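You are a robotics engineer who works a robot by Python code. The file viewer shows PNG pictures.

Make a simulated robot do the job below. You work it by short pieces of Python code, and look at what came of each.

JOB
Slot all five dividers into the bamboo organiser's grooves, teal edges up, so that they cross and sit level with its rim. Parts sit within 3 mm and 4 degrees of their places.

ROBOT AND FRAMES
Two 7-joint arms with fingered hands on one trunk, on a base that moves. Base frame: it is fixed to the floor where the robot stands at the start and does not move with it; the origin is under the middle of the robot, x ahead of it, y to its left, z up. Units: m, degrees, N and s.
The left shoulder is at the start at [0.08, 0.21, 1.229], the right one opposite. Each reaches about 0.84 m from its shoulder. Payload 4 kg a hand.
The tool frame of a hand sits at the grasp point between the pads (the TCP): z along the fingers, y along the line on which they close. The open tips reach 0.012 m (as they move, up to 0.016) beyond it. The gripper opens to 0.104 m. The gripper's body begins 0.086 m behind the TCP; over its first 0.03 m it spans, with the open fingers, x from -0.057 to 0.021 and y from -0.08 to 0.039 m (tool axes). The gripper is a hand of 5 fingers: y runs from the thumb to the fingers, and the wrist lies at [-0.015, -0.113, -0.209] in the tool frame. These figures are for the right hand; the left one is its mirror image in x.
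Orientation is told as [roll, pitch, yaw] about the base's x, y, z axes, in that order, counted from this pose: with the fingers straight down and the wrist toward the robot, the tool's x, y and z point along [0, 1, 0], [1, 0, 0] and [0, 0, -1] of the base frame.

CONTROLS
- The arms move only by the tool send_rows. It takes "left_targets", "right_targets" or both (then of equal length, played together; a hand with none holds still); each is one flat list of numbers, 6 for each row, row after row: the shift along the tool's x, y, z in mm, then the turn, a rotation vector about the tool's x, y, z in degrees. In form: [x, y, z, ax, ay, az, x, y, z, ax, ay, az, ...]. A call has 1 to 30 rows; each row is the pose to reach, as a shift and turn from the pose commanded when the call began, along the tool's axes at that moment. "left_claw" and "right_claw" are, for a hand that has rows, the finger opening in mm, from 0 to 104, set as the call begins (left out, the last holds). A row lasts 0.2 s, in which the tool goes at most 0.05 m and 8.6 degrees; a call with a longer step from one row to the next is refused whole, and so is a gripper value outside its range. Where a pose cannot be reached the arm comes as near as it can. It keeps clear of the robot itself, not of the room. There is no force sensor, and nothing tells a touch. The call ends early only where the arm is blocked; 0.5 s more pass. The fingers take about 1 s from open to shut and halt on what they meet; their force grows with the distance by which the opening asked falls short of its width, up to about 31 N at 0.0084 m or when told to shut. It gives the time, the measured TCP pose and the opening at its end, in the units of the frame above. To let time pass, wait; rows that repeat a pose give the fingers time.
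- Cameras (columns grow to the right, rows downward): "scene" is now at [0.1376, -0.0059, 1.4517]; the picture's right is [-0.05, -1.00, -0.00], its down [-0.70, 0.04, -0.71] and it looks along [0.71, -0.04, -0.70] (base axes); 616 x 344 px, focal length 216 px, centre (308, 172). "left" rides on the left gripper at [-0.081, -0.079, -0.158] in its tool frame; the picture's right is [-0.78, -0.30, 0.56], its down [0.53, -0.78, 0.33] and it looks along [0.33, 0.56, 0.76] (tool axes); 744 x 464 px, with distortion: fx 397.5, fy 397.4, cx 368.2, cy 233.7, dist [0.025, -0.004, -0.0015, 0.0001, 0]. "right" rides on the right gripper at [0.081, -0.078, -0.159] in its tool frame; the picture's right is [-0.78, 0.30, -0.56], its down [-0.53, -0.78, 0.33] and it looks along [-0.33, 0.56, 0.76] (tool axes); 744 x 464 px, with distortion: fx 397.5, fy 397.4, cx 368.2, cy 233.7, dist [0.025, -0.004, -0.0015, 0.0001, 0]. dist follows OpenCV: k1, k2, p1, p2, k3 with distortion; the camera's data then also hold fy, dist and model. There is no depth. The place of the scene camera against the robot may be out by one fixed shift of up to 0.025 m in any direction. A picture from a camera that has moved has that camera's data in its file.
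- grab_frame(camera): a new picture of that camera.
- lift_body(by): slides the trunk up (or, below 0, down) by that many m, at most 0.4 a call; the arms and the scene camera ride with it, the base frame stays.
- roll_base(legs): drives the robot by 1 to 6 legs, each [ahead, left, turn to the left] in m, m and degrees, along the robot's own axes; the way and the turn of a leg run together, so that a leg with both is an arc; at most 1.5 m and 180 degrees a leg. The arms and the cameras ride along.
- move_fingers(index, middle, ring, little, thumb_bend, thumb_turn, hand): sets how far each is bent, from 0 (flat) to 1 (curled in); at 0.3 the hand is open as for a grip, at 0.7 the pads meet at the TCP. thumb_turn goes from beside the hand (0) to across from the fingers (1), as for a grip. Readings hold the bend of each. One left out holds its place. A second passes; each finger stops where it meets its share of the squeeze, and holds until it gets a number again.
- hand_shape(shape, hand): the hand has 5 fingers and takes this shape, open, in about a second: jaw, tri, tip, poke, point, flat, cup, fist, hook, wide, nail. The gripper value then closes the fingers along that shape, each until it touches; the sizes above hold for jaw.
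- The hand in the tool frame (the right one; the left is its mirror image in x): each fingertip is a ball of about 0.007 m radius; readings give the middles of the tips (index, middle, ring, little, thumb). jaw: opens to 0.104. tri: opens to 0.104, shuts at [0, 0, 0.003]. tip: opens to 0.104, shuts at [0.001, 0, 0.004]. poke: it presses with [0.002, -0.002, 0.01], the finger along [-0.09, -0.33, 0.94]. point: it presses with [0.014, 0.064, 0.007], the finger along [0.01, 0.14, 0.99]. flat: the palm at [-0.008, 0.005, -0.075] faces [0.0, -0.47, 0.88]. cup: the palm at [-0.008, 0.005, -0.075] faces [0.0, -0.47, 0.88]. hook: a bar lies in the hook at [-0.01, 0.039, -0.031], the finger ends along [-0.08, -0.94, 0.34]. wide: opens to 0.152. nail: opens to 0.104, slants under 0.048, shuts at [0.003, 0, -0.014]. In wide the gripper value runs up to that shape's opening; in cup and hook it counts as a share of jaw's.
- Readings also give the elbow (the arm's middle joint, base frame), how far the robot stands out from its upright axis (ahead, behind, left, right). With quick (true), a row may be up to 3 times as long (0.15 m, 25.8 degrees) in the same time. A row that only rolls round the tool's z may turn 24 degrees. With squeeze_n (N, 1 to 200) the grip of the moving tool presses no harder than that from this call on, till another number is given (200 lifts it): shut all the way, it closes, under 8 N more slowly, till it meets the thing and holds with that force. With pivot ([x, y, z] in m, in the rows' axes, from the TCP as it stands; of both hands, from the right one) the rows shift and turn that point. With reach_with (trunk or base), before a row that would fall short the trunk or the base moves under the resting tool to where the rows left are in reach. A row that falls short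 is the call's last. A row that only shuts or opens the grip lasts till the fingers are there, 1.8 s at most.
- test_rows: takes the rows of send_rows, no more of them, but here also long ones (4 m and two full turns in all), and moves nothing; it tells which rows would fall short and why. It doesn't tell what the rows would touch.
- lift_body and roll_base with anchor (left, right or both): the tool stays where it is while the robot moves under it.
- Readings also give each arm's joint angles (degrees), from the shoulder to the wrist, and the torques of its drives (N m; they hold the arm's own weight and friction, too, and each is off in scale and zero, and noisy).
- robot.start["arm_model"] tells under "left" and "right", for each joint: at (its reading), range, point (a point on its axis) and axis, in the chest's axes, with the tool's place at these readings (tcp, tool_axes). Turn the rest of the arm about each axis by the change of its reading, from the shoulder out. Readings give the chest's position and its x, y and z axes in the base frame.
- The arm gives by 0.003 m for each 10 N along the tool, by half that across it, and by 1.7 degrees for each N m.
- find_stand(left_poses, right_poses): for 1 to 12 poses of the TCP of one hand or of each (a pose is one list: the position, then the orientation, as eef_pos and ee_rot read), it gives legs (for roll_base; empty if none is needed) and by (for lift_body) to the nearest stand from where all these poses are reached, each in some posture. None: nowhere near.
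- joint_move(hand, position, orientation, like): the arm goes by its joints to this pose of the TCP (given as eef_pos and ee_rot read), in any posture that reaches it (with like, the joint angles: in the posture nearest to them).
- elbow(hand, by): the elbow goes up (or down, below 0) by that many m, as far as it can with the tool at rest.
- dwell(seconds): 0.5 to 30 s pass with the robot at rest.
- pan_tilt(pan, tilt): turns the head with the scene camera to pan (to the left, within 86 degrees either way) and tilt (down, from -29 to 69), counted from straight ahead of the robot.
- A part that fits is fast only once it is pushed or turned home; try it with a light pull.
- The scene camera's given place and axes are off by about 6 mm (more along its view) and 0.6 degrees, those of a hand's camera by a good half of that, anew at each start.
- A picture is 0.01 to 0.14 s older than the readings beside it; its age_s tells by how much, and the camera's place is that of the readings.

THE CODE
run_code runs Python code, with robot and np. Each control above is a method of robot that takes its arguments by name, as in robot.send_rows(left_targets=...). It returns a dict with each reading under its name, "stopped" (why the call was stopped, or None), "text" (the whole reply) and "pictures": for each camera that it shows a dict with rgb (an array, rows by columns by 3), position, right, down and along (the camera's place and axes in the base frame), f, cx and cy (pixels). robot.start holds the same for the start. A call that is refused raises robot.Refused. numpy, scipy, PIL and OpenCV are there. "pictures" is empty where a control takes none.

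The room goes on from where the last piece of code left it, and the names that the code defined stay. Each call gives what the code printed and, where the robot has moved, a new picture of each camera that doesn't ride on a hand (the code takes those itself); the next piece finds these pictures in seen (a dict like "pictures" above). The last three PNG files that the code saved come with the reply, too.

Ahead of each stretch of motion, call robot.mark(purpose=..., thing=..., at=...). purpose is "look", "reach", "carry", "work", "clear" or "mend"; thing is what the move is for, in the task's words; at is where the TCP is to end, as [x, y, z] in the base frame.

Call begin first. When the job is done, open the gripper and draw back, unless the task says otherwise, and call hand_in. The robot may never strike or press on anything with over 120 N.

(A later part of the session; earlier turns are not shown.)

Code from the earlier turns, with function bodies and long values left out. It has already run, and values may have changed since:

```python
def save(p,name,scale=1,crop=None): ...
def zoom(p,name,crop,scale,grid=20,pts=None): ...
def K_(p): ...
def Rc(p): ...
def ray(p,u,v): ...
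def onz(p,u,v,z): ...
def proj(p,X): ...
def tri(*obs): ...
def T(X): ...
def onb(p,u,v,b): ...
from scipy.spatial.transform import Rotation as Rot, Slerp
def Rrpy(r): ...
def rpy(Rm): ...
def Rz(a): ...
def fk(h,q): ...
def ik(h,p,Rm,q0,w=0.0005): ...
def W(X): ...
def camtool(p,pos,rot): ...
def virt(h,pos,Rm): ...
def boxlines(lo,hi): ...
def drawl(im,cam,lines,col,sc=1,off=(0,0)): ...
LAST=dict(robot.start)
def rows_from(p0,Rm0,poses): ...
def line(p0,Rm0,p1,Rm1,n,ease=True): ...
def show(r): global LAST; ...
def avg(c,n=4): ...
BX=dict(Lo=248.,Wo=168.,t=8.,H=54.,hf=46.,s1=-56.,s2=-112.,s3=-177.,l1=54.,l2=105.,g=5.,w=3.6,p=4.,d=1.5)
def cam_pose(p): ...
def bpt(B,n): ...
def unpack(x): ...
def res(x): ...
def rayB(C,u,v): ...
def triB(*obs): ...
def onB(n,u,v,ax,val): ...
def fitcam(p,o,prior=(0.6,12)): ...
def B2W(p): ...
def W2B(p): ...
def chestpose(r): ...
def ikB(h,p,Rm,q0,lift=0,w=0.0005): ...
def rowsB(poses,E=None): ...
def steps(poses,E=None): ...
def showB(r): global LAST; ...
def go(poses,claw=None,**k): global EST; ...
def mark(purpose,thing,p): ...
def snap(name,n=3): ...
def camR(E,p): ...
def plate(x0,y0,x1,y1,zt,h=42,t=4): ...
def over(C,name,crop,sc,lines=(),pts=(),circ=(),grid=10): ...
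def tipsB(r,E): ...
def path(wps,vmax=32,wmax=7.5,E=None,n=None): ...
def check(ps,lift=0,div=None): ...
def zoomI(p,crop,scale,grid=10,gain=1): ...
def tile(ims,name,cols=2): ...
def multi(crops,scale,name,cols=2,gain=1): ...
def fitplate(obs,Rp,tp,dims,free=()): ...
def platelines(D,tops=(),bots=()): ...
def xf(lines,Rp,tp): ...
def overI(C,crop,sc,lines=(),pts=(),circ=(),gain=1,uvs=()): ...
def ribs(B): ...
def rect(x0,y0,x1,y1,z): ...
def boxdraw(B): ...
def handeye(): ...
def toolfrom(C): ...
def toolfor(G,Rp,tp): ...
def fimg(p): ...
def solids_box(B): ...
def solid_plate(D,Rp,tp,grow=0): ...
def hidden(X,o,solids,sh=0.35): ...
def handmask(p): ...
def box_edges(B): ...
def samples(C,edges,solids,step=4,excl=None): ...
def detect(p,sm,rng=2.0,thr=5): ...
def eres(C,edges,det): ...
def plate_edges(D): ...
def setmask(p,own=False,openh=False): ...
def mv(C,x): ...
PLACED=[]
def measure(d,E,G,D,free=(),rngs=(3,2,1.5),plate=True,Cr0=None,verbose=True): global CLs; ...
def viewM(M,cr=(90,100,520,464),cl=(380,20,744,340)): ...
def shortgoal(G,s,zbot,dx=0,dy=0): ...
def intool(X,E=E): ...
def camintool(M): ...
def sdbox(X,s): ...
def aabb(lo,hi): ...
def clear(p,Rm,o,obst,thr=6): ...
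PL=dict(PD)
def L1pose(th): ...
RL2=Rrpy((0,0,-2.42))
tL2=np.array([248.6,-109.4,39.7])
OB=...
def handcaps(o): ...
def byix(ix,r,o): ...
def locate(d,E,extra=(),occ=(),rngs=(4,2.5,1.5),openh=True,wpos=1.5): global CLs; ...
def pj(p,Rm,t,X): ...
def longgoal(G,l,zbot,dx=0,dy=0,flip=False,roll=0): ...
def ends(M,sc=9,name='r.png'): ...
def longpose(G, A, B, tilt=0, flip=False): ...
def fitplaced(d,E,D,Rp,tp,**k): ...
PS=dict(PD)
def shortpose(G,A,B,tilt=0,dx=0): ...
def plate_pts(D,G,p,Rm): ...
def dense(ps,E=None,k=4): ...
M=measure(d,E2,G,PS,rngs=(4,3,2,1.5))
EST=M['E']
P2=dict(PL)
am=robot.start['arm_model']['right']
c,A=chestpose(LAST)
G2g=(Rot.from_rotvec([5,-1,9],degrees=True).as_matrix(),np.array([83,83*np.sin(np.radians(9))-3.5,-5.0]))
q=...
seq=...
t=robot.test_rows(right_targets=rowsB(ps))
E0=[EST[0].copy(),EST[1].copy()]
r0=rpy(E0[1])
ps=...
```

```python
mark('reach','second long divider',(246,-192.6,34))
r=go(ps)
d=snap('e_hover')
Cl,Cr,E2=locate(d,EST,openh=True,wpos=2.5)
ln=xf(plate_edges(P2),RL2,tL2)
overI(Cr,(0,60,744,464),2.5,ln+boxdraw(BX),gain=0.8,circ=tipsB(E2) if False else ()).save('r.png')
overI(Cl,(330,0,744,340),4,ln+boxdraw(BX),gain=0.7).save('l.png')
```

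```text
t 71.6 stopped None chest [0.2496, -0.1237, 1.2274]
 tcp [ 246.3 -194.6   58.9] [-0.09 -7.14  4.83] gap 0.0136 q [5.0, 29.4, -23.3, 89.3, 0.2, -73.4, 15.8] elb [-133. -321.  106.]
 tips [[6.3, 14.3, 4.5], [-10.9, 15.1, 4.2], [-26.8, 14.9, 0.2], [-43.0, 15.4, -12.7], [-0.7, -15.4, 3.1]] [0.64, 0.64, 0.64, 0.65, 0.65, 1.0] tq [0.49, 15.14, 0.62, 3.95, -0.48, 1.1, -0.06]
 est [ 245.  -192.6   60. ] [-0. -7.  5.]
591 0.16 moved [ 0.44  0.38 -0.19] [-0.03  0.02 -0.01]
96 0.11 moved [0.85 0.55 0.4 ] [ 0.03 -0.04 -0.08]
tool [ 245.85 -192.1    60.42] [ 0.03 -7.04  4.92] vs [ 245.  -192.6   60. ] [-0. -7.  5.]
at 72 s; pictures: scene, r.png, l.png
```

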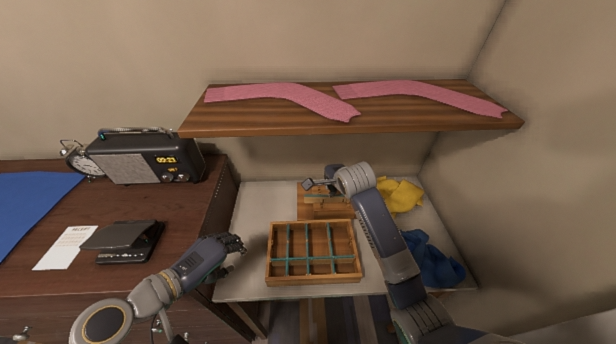

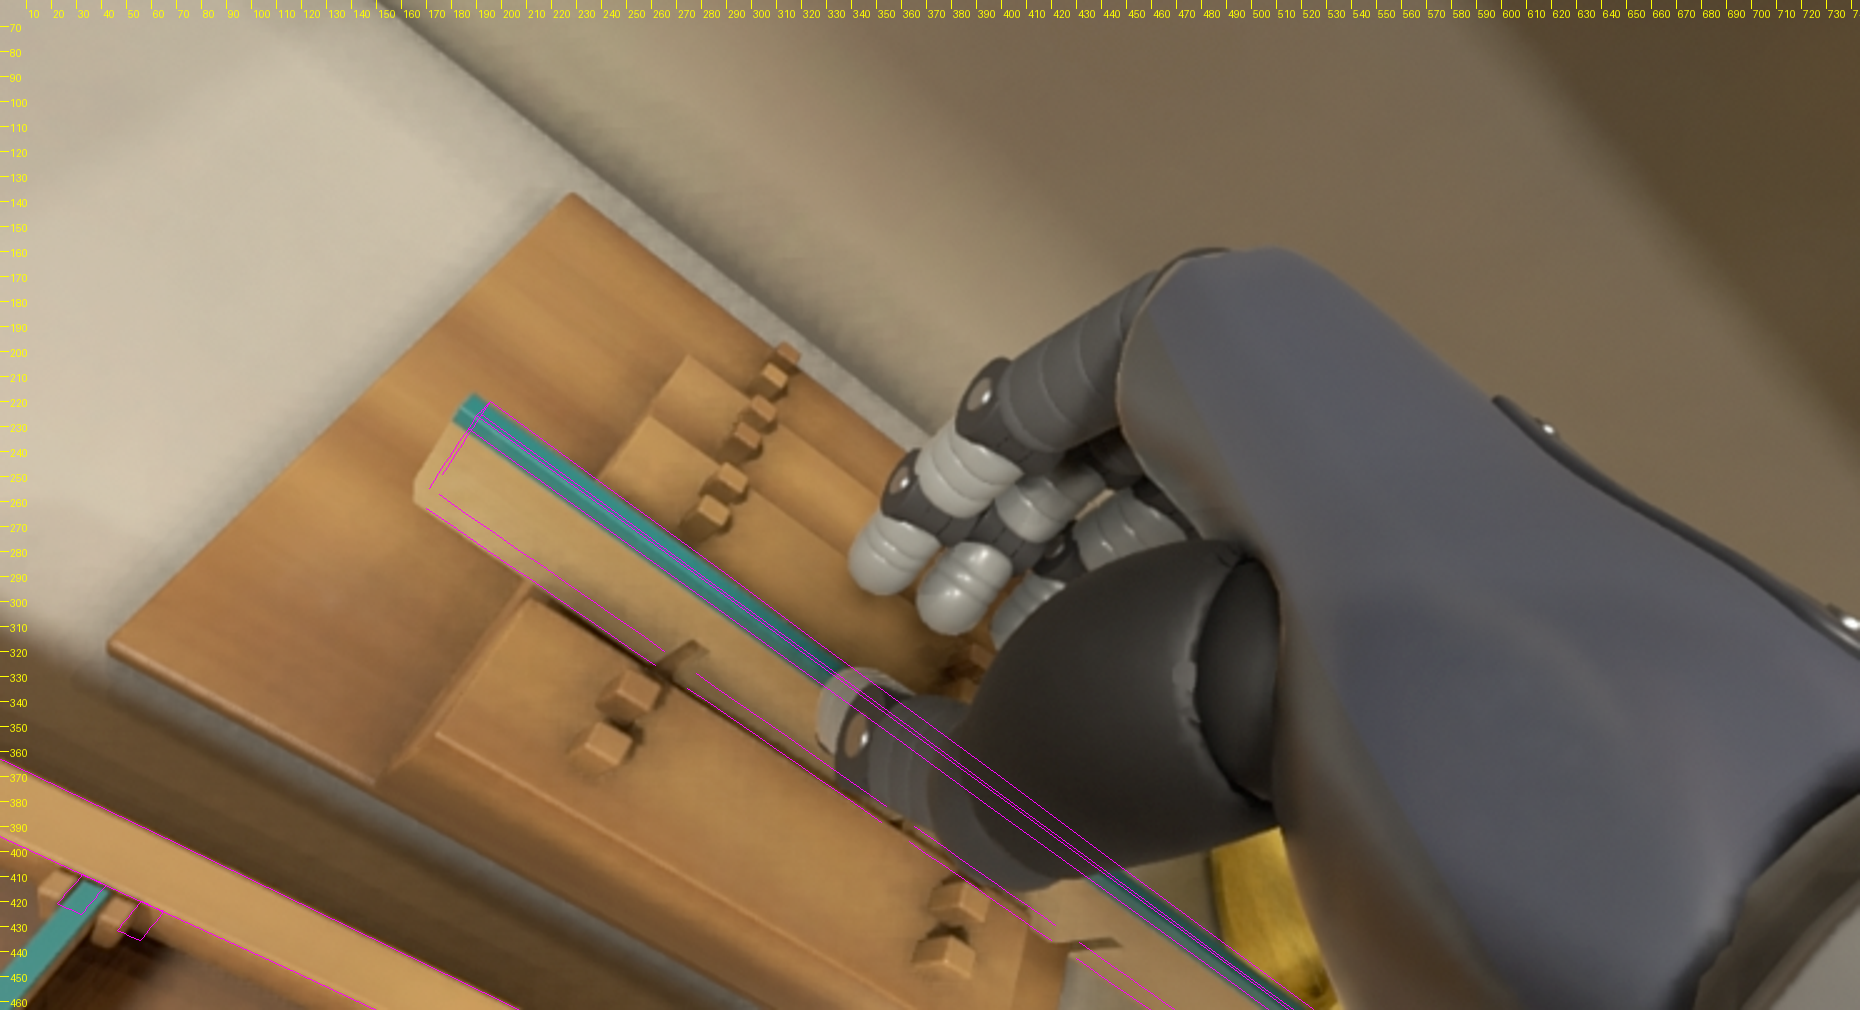

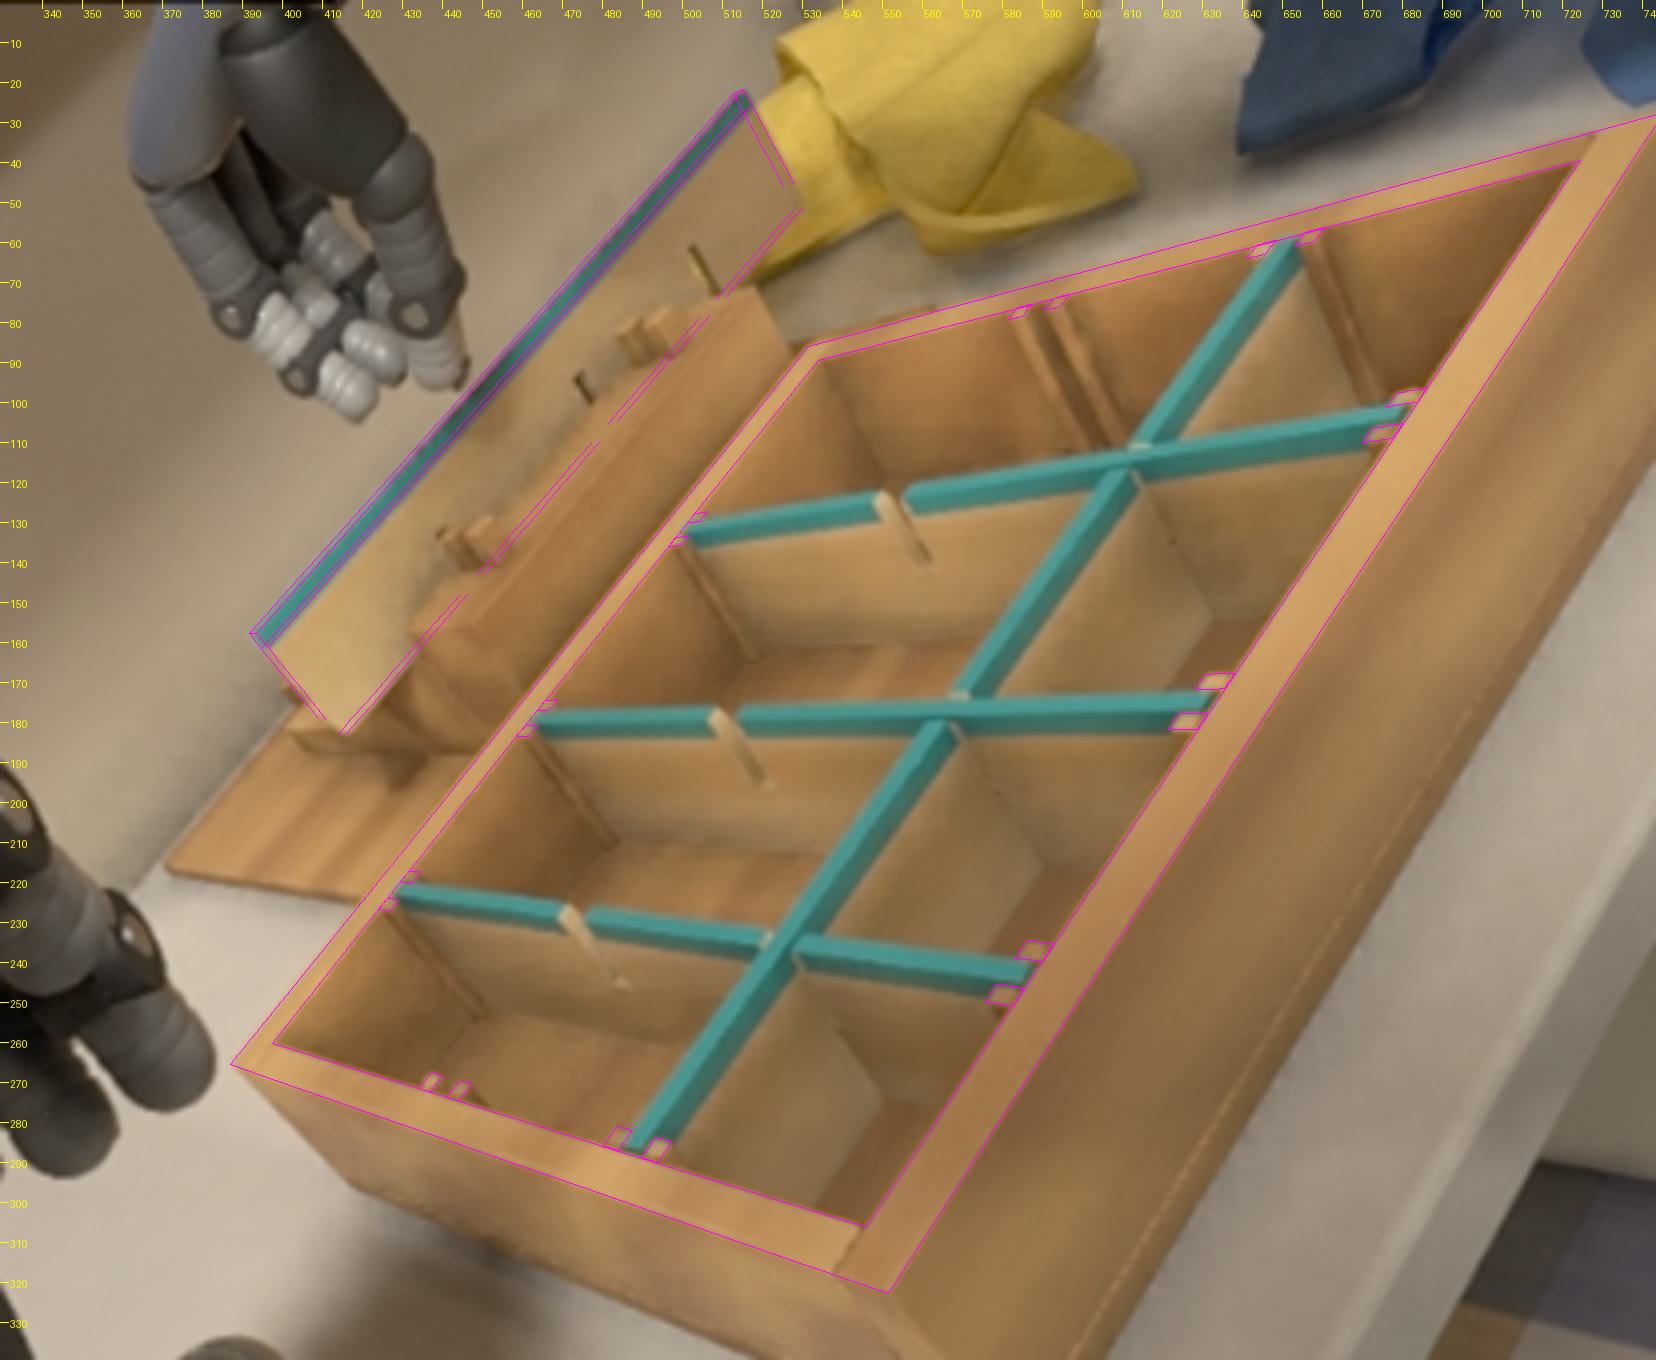

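```python
E1=[E2[0]+[0.3,-3,0],E2[1]]
setmask(d['right'],own=True,openh=True)
M=fitplaced(d,E1,P2,RL2,tL2+[0,0.5,0],rngs=(4,3,2,1.5))
ln=xf(plate_edges(P2),M['Rp'],M['tp'])
overI(M['Cr'],(0,130,560,464),3.4,ln+boxdraw(BX),gain=0.8,circ=tipsB(LAST,M['E']),uvs=[q[2] for q in M['dp'][1]+M['db'][1]]).save('r.png')
overI(M['Cl'],(350,0,600,220),6,ln+boxdraw(BX),gain=0.7,circ=tipsB(LAST,M['E']),uvs=[q[2] for q in M['dp'][0]+M['db'][0]]).save('l.png')
```

```text
n [591, 102, 236, 343] med [0.15, 0.11, 0.22, 0.11]
left cam moved [ 0.36  0.3  -0.17] [-0.02  0.01  0.  ]
tool [ 246.24 -195.51   60.42] [ 0.03 -6.57  4.89] vs [ 246.15 -195.1    60.42] [ 0.03 -7.04  4.92]
plate rpy [ 0.02  0.22 -2.44] {} grip [ 6.78 -0.42  7.32] [85.31  7.06 22.22]
  A top [ 248.49 -109.69   39.19]
  A bot [ 248.33 -109.67   -2.31]
  B top [ 238.41 -346.47   39.12]
  B bot [ 238.25 -346.46   -2.38]
at 72 s; pictures: r.png, l.png
```

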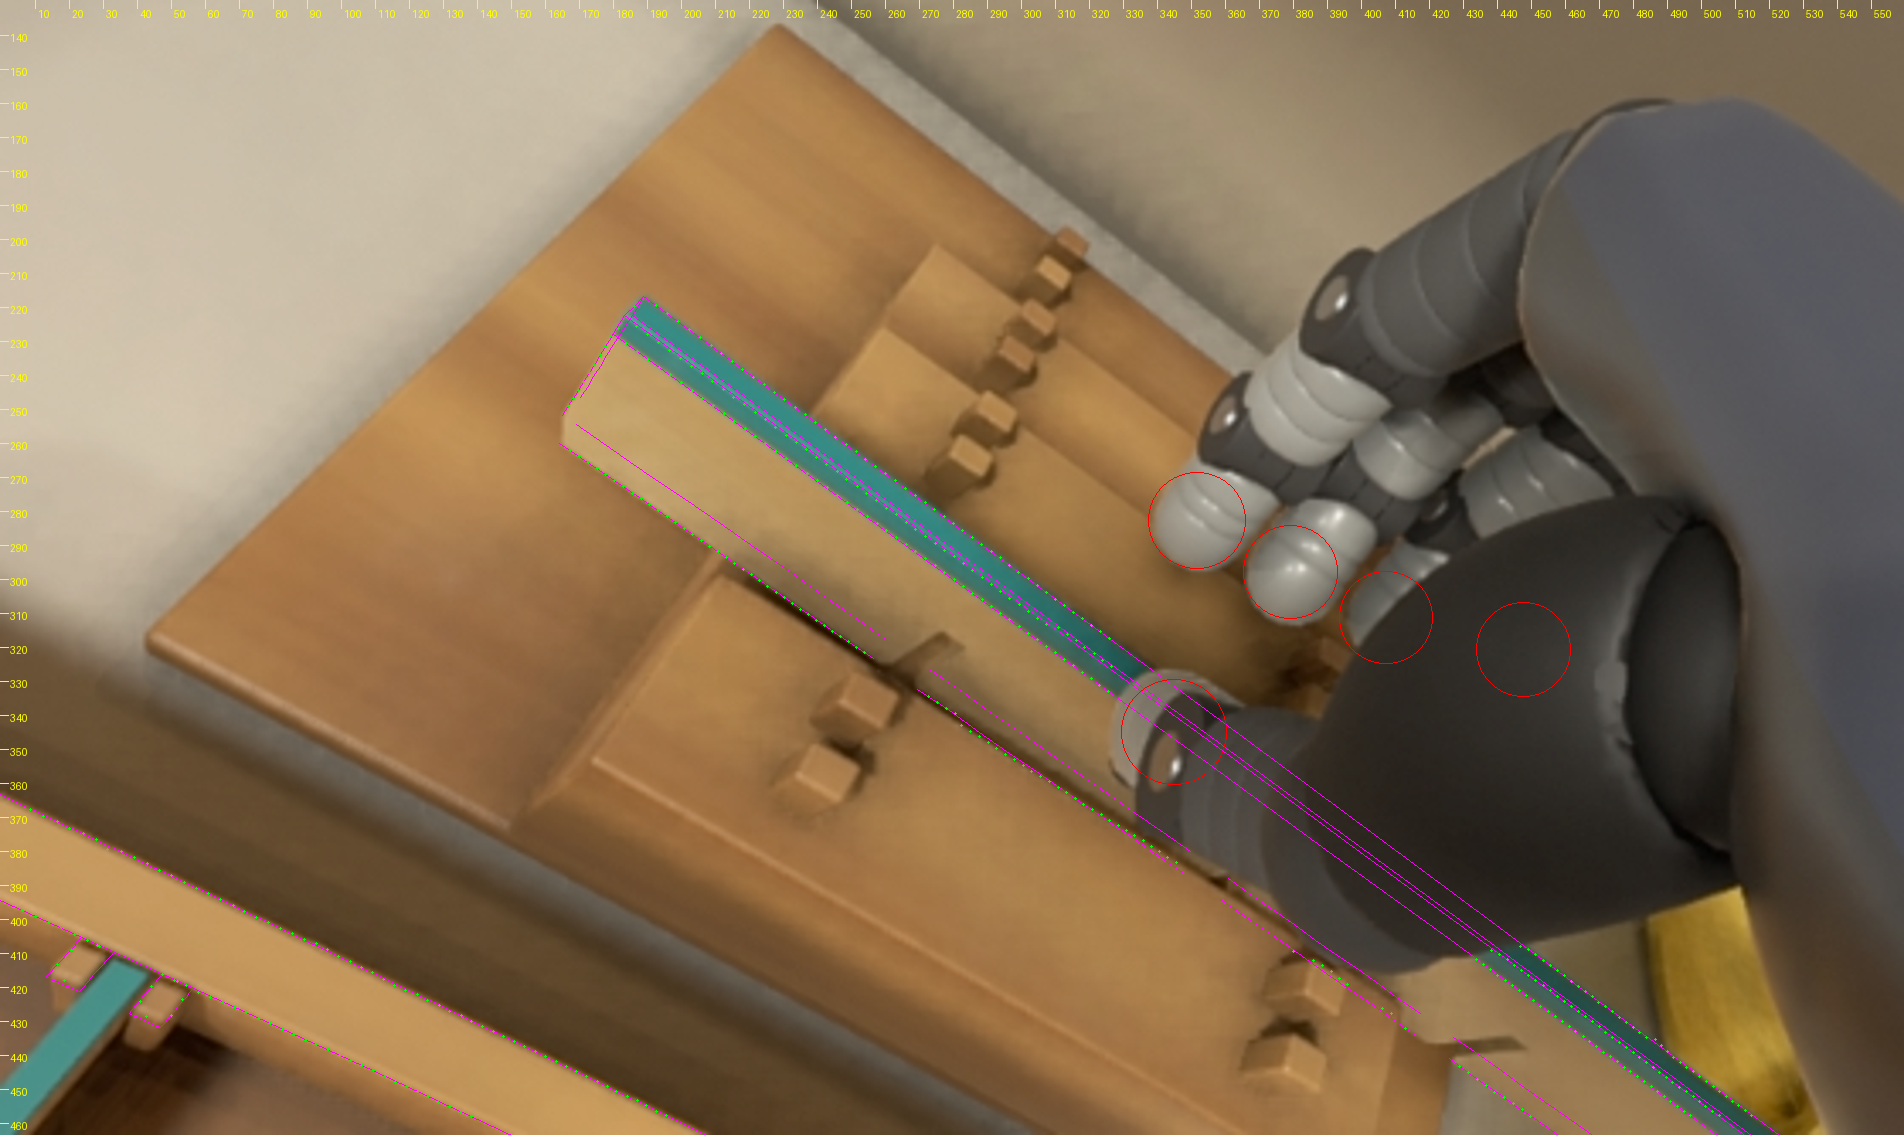

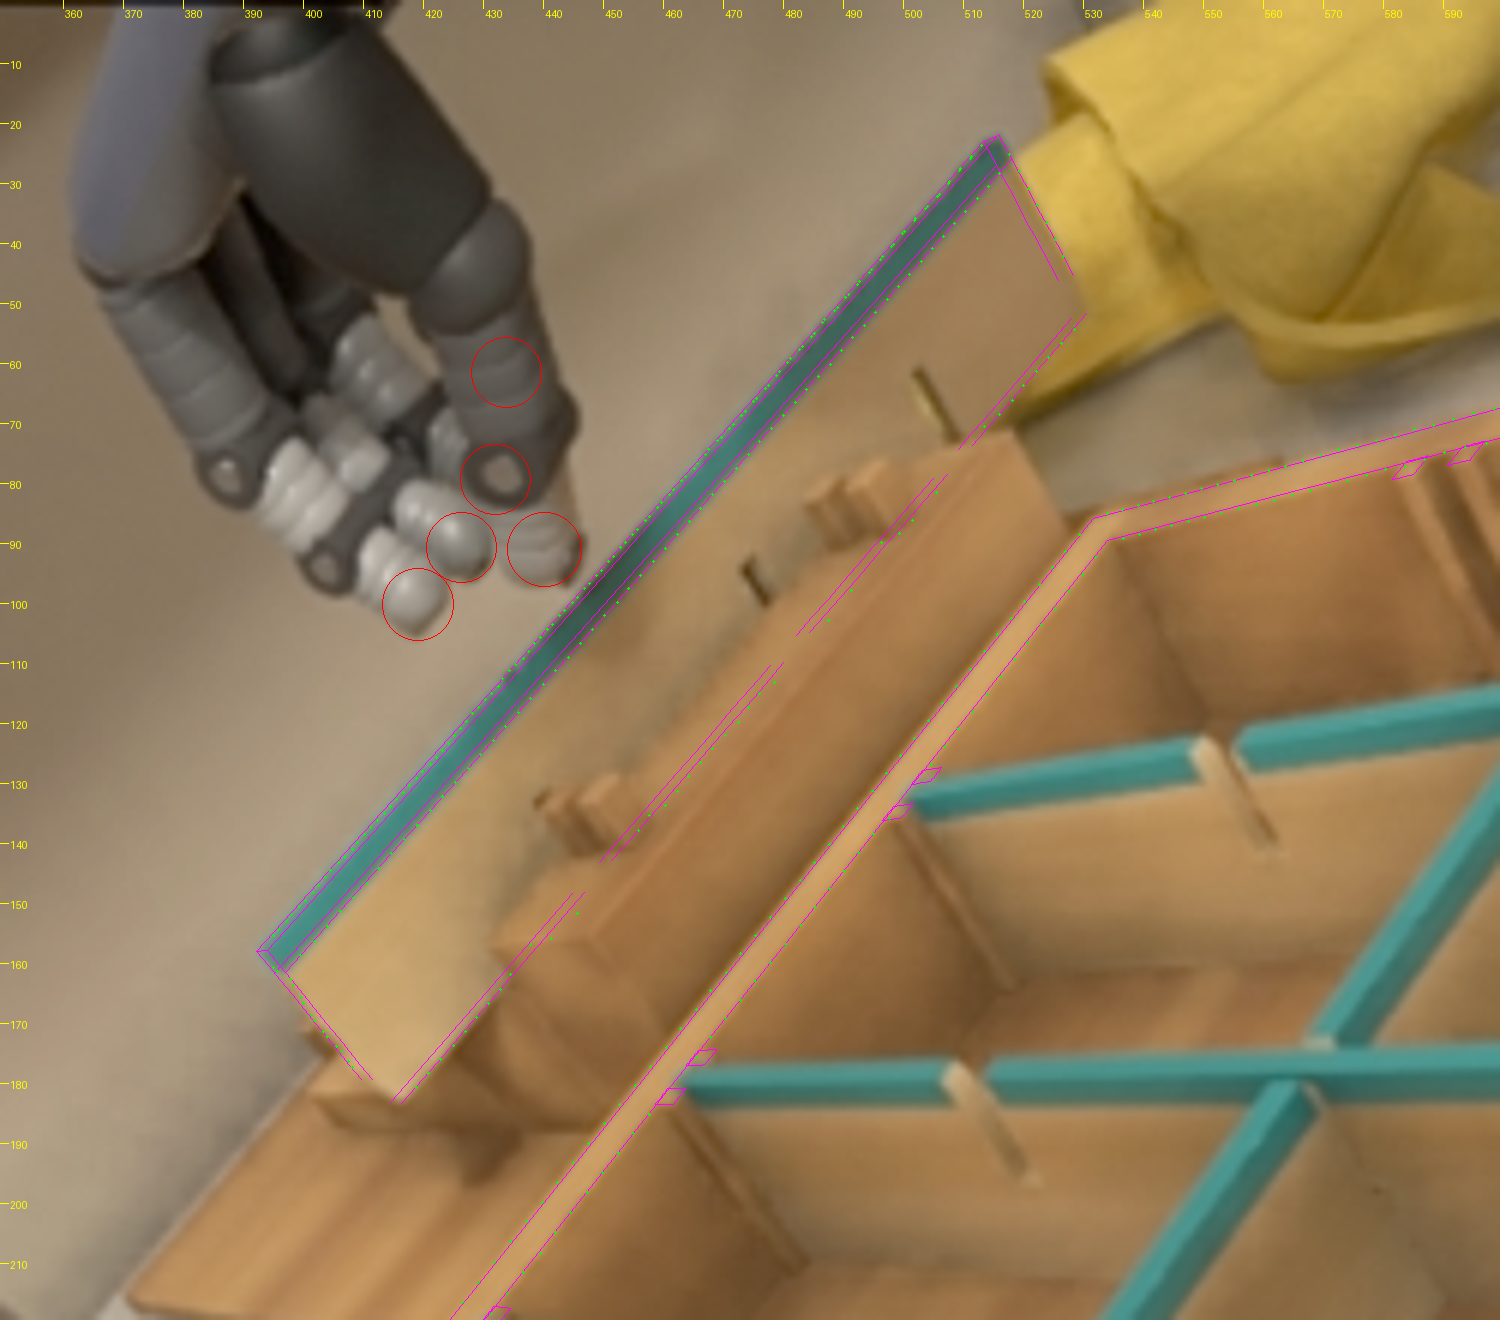

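```python
EST=M['E'];CLs=M['Cl'][1:];RL2,tL2=M['Rp'],M['tp']
Rg=Rrpy((-1.5,-5,5.8))
pc=tL2+RL2@np.array([-83,0,0])
pg=pc+np.array([2.0,0,-4.8])
print(pg)
G=(Rg.T@RL2,Rg.T@(tL2-pg));print(Rot.from_matrix(G[0]).as_rotvec(degrees=True),G[1])
ps=path([(pg+[0,0,17],(-1.2,-5.3,5.7),10),(pg,(-1.5,-5,5.8),7)],wmax=8)
OB['L2']=solid_plate(P2,RL2,tL2)
for p,Rm in ps: print(p.round(1),clear(p,Rm,14,{k:v for k,v in OB.items() if k in('block','L2')},thr=14))
mark('reach','second long divider',pg)
r=go(ps)
d=snap('e_pre')
setmask(d['right'],own=True,openh=True)
M=fitplaced(d,EST,P2,RL2,tL2,rngs=(4,3,2,1.5))
ln=xf(plate_edges(P2),M['Rp'],M['tp'])
overI(M['Cr'],(0,130,560,464),3.4,ln+boxdraw(BX),gain=0.8,circ=tipsB(LAST,M['E']),uvs=[q[2] for q in M['dp'][1]+M['db'][1]]).save('r.png')
overI(M['Cl'],(350,0,600,220),6,ln+boxdraw(BX),gain=0.7,circ=tipsB(LAST,M['E']),uvs=[q[2] for q in M['dp'][0]+M['db'][0]]).save('l.png')
```

```text
[ 246.9601 -192.6126   34.364 ]
[5.3181 1.1682 8.1637] [82.2147 10.283  -6.0953]
[ 246.9 -192.7   52.3] {'L2': (6.1, 'th1')}
[ 247.  -192.6   45.5] {'L2': (2.4, 'th1')}
[ 247.  -192.6   39.4] {'L2': (1.8, 'th1')}
[ 247.  -192.6   34.4] {'block': (13.3, 'th1'), 'L2': (1.8, 'th1')}
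t 72.6 stopped None chest [0.2495, -0.1238, 1.2275]
 tcp [ 245.7 -192.1   34.4] [-1.19 -5.54  5.83] gap 0.0136 q [4.5, 28.5, -23.8, 85.9, -0.5, -71.0, 15.5] elb [-139. -321.  102.]
 tips [[6.3, 14.3, 4.5], [-10.9, 15.1, 4.2], [-26.8, 14.9, 0.2], [-43.0, 15.4, -12.7], [-0.7, -15.4, 3.1]] [0.64, 0.64, 0.64, 0.65, 0.65, 1.0] tq [0.68, 15.41, 0.71, 4.11, -0.43, 1.08, -0.03]
 est [ 247.  -192.6   34.4] [-1.5 -5.   5.8]
n [588, 129, 212, 283] med [0.17, 0.09, 0.2, 0.1]
left cam moved [-0.18 -0.04  0.02] [-0.    0.   -0.01]
tool [ 245.74 -192.42   35.14] [-1.1  -4.64  5.83] vs [ 246.96 -192.61   34.36] [-1.5 -5.   5.8]
plate rpy [-0.01  0.55 -2.45] {} grip [5.25 0.79 8.23] [81.91 11.45 -4.6 ]
  A top [ 248.52 -109.73   39.09]
  A bot [ 248.13 -109.72   -2.41]
  B top [ 238.39 -346.51   39.12]
  B bot [ 237.99 -346.5    -2.38]
at 73 s; pictures: scene, r.png, l.png
```

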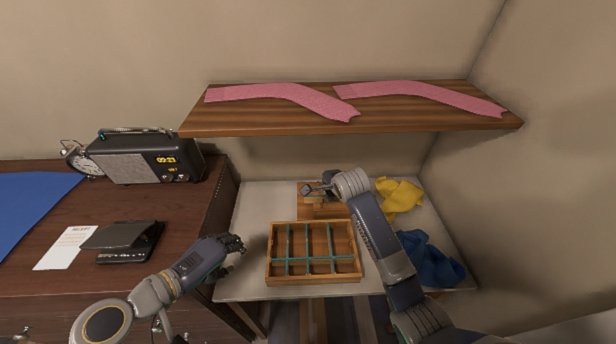

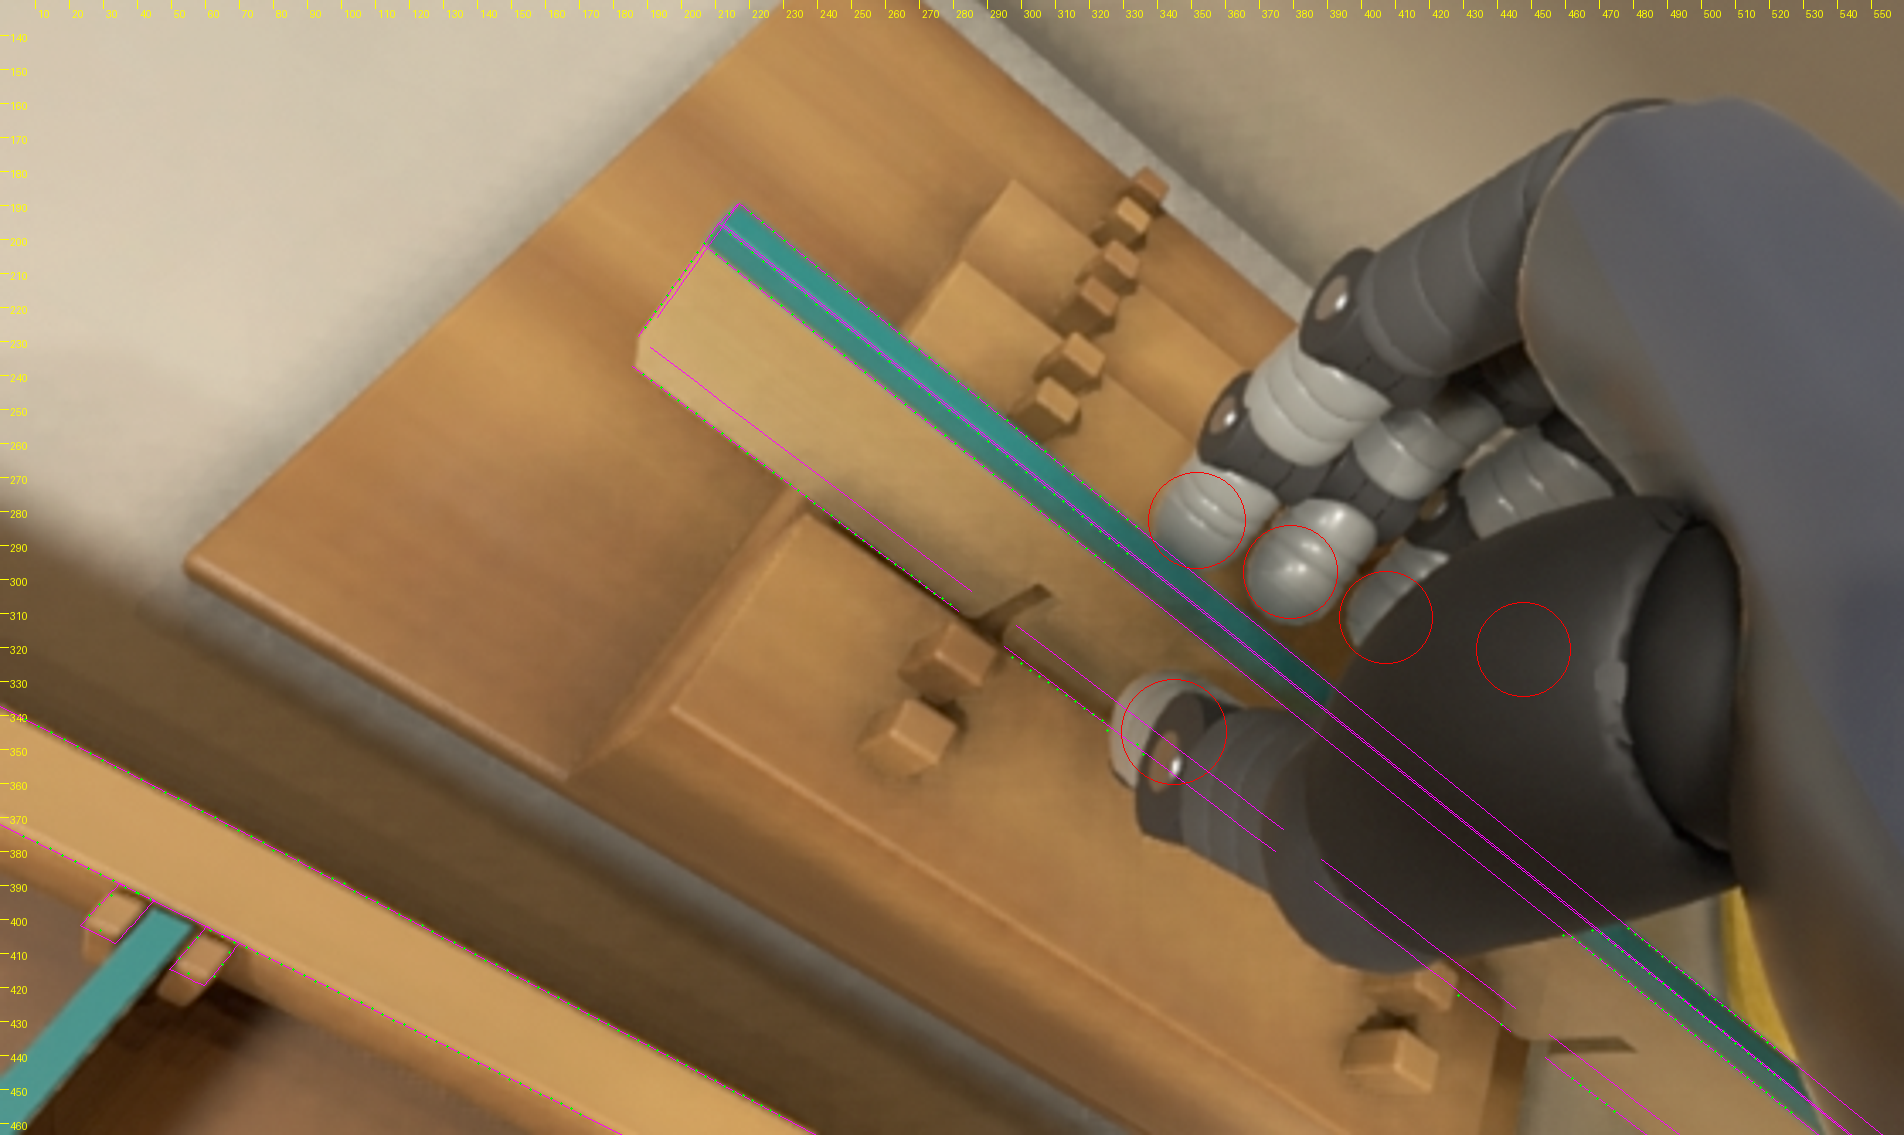

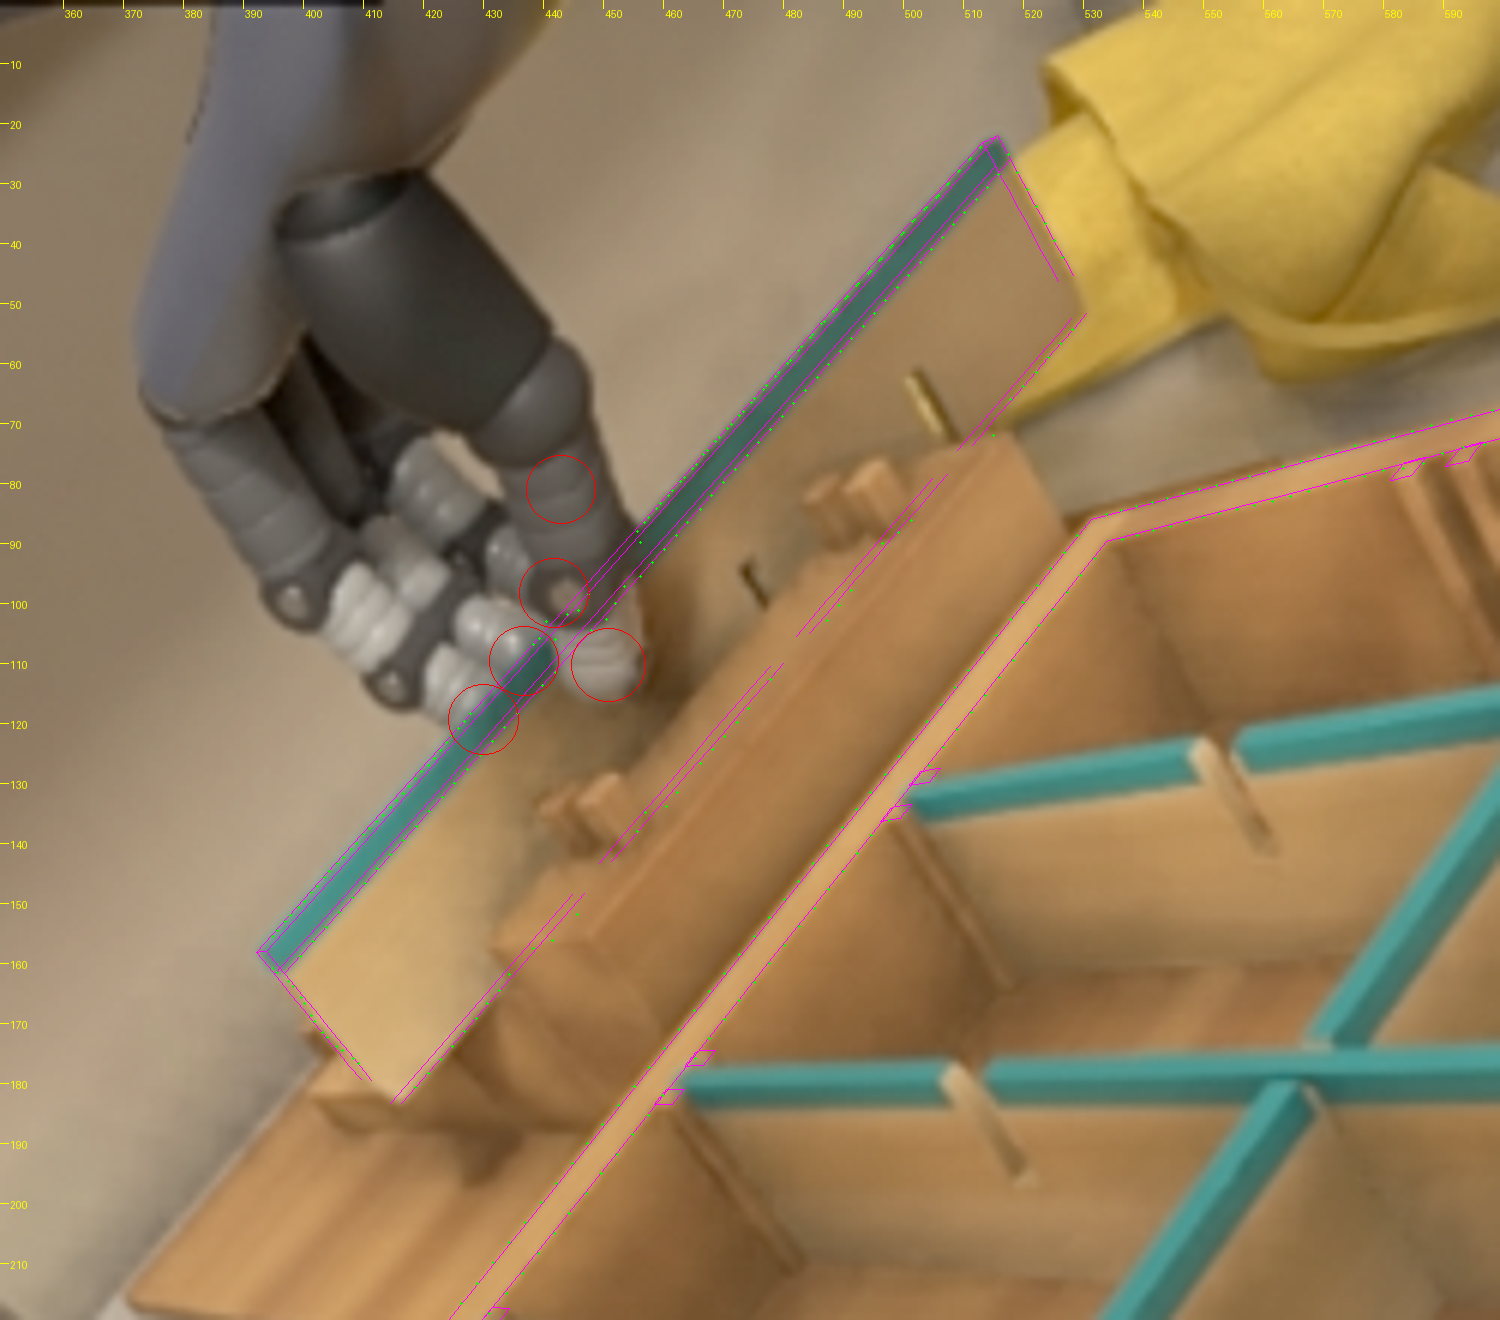

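```python
EST=M['E'];CLs=M['Cl'][1:]
r=go([(EST[0]+[1.6,0,-0.8],EST[1])],claw=0)
mark('carry','second long divider',(102,-163,-5))
r=go(line(EST[0],EST[1],EST[0]+[2.5,0,34],EST[1],4))
d=snap('e_lift')
Cl,Cr,E2=locate(d,EST,openh=False,wpos=1.5)
Gq=(Rot.from_rotvec([5,0.8,8.5],degrees=True).as_matrix(),np.array([81.9,8.8,-5.4]))
ln=xf(plate_edges(P2),E2[1]@Gq[0],E2[0]+E2[1]@Gq[1])
overI(Cr,(0,130,560,464),3.4,ln+boxdraw(BX),gain=0.8).save('r.png')
overI(Cl,(350,0,600,220),6,ln+boxdraw(BX),gain=0.7).save('l.png')
```

```text
t 73.3 stopped None chest [0.2494, -0.1239, 1.2275]
 tcp [ 249.4 -191.3   34.3] [-1.19 -5.54  5.73] gap 0.0 q [4.4, 28.8, -23.8, 85.5, -0.4, -70.7, 15.5] elb [-137. -323.  102.]
 tips [[5.3, 7.6, 5.7], [-10.5, 6.6, 3.9], [-26.3, 7.1, 0.3], [-42.4, 8.8, -11.3], [0.4, -10.0, 3.9]] [0.67, 0.7, 0.7, 0.7, 0.7, 1.0] tq [-0.3, 15.86, 0.88, 3.71, -0.25, 0.92, 0.01]
 est [ 247.3 -192.4   34.3] [-1.1  -4.64  5.83]
t 74.4 stopped None chest [0.2495, -0.1238, 1.2275]
 tcp [ 251.2 -190.9   66.7] [-1.09 -5.64  5.73] gap 0.0 q [3.9, 32.3, -23.1, 87.6, 0.8, -76.2, 15.2] elb [-121. -321.  110.]
 tips [[5.7, 7.3, 3.5], [-11.9, 3.5, 3.0], [-27.7, 1.0, 0.0], [-43.1, 3.4, -11.5], [1.6, -5.6, 2.2]] [0.69, 0.71, 0.72, 0.72, 0.7, 1.0] tq [0.02, 16.83, 1.0, 3.68, -0.36, 0.97, -0.05]
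 est [ 249.8 -192.4   68.3] [-1.1  -4.64  5.83]
598 0.16 moved [ 0.01  0.03 -0.03] [-0.   -0.02 -0.01]
91 0.14 moved [ 0.57  0.23 -0.44] [ 0.06 -0.05  0.03]
tool [ 250.57 -191.99   67.91] [-1.05 -4.69  5.86] vs [ 249.84 -192.42   68.34] [-1.1  -4.64  5.83]
at 74 s; pictures: scene, r.png, l.png
```

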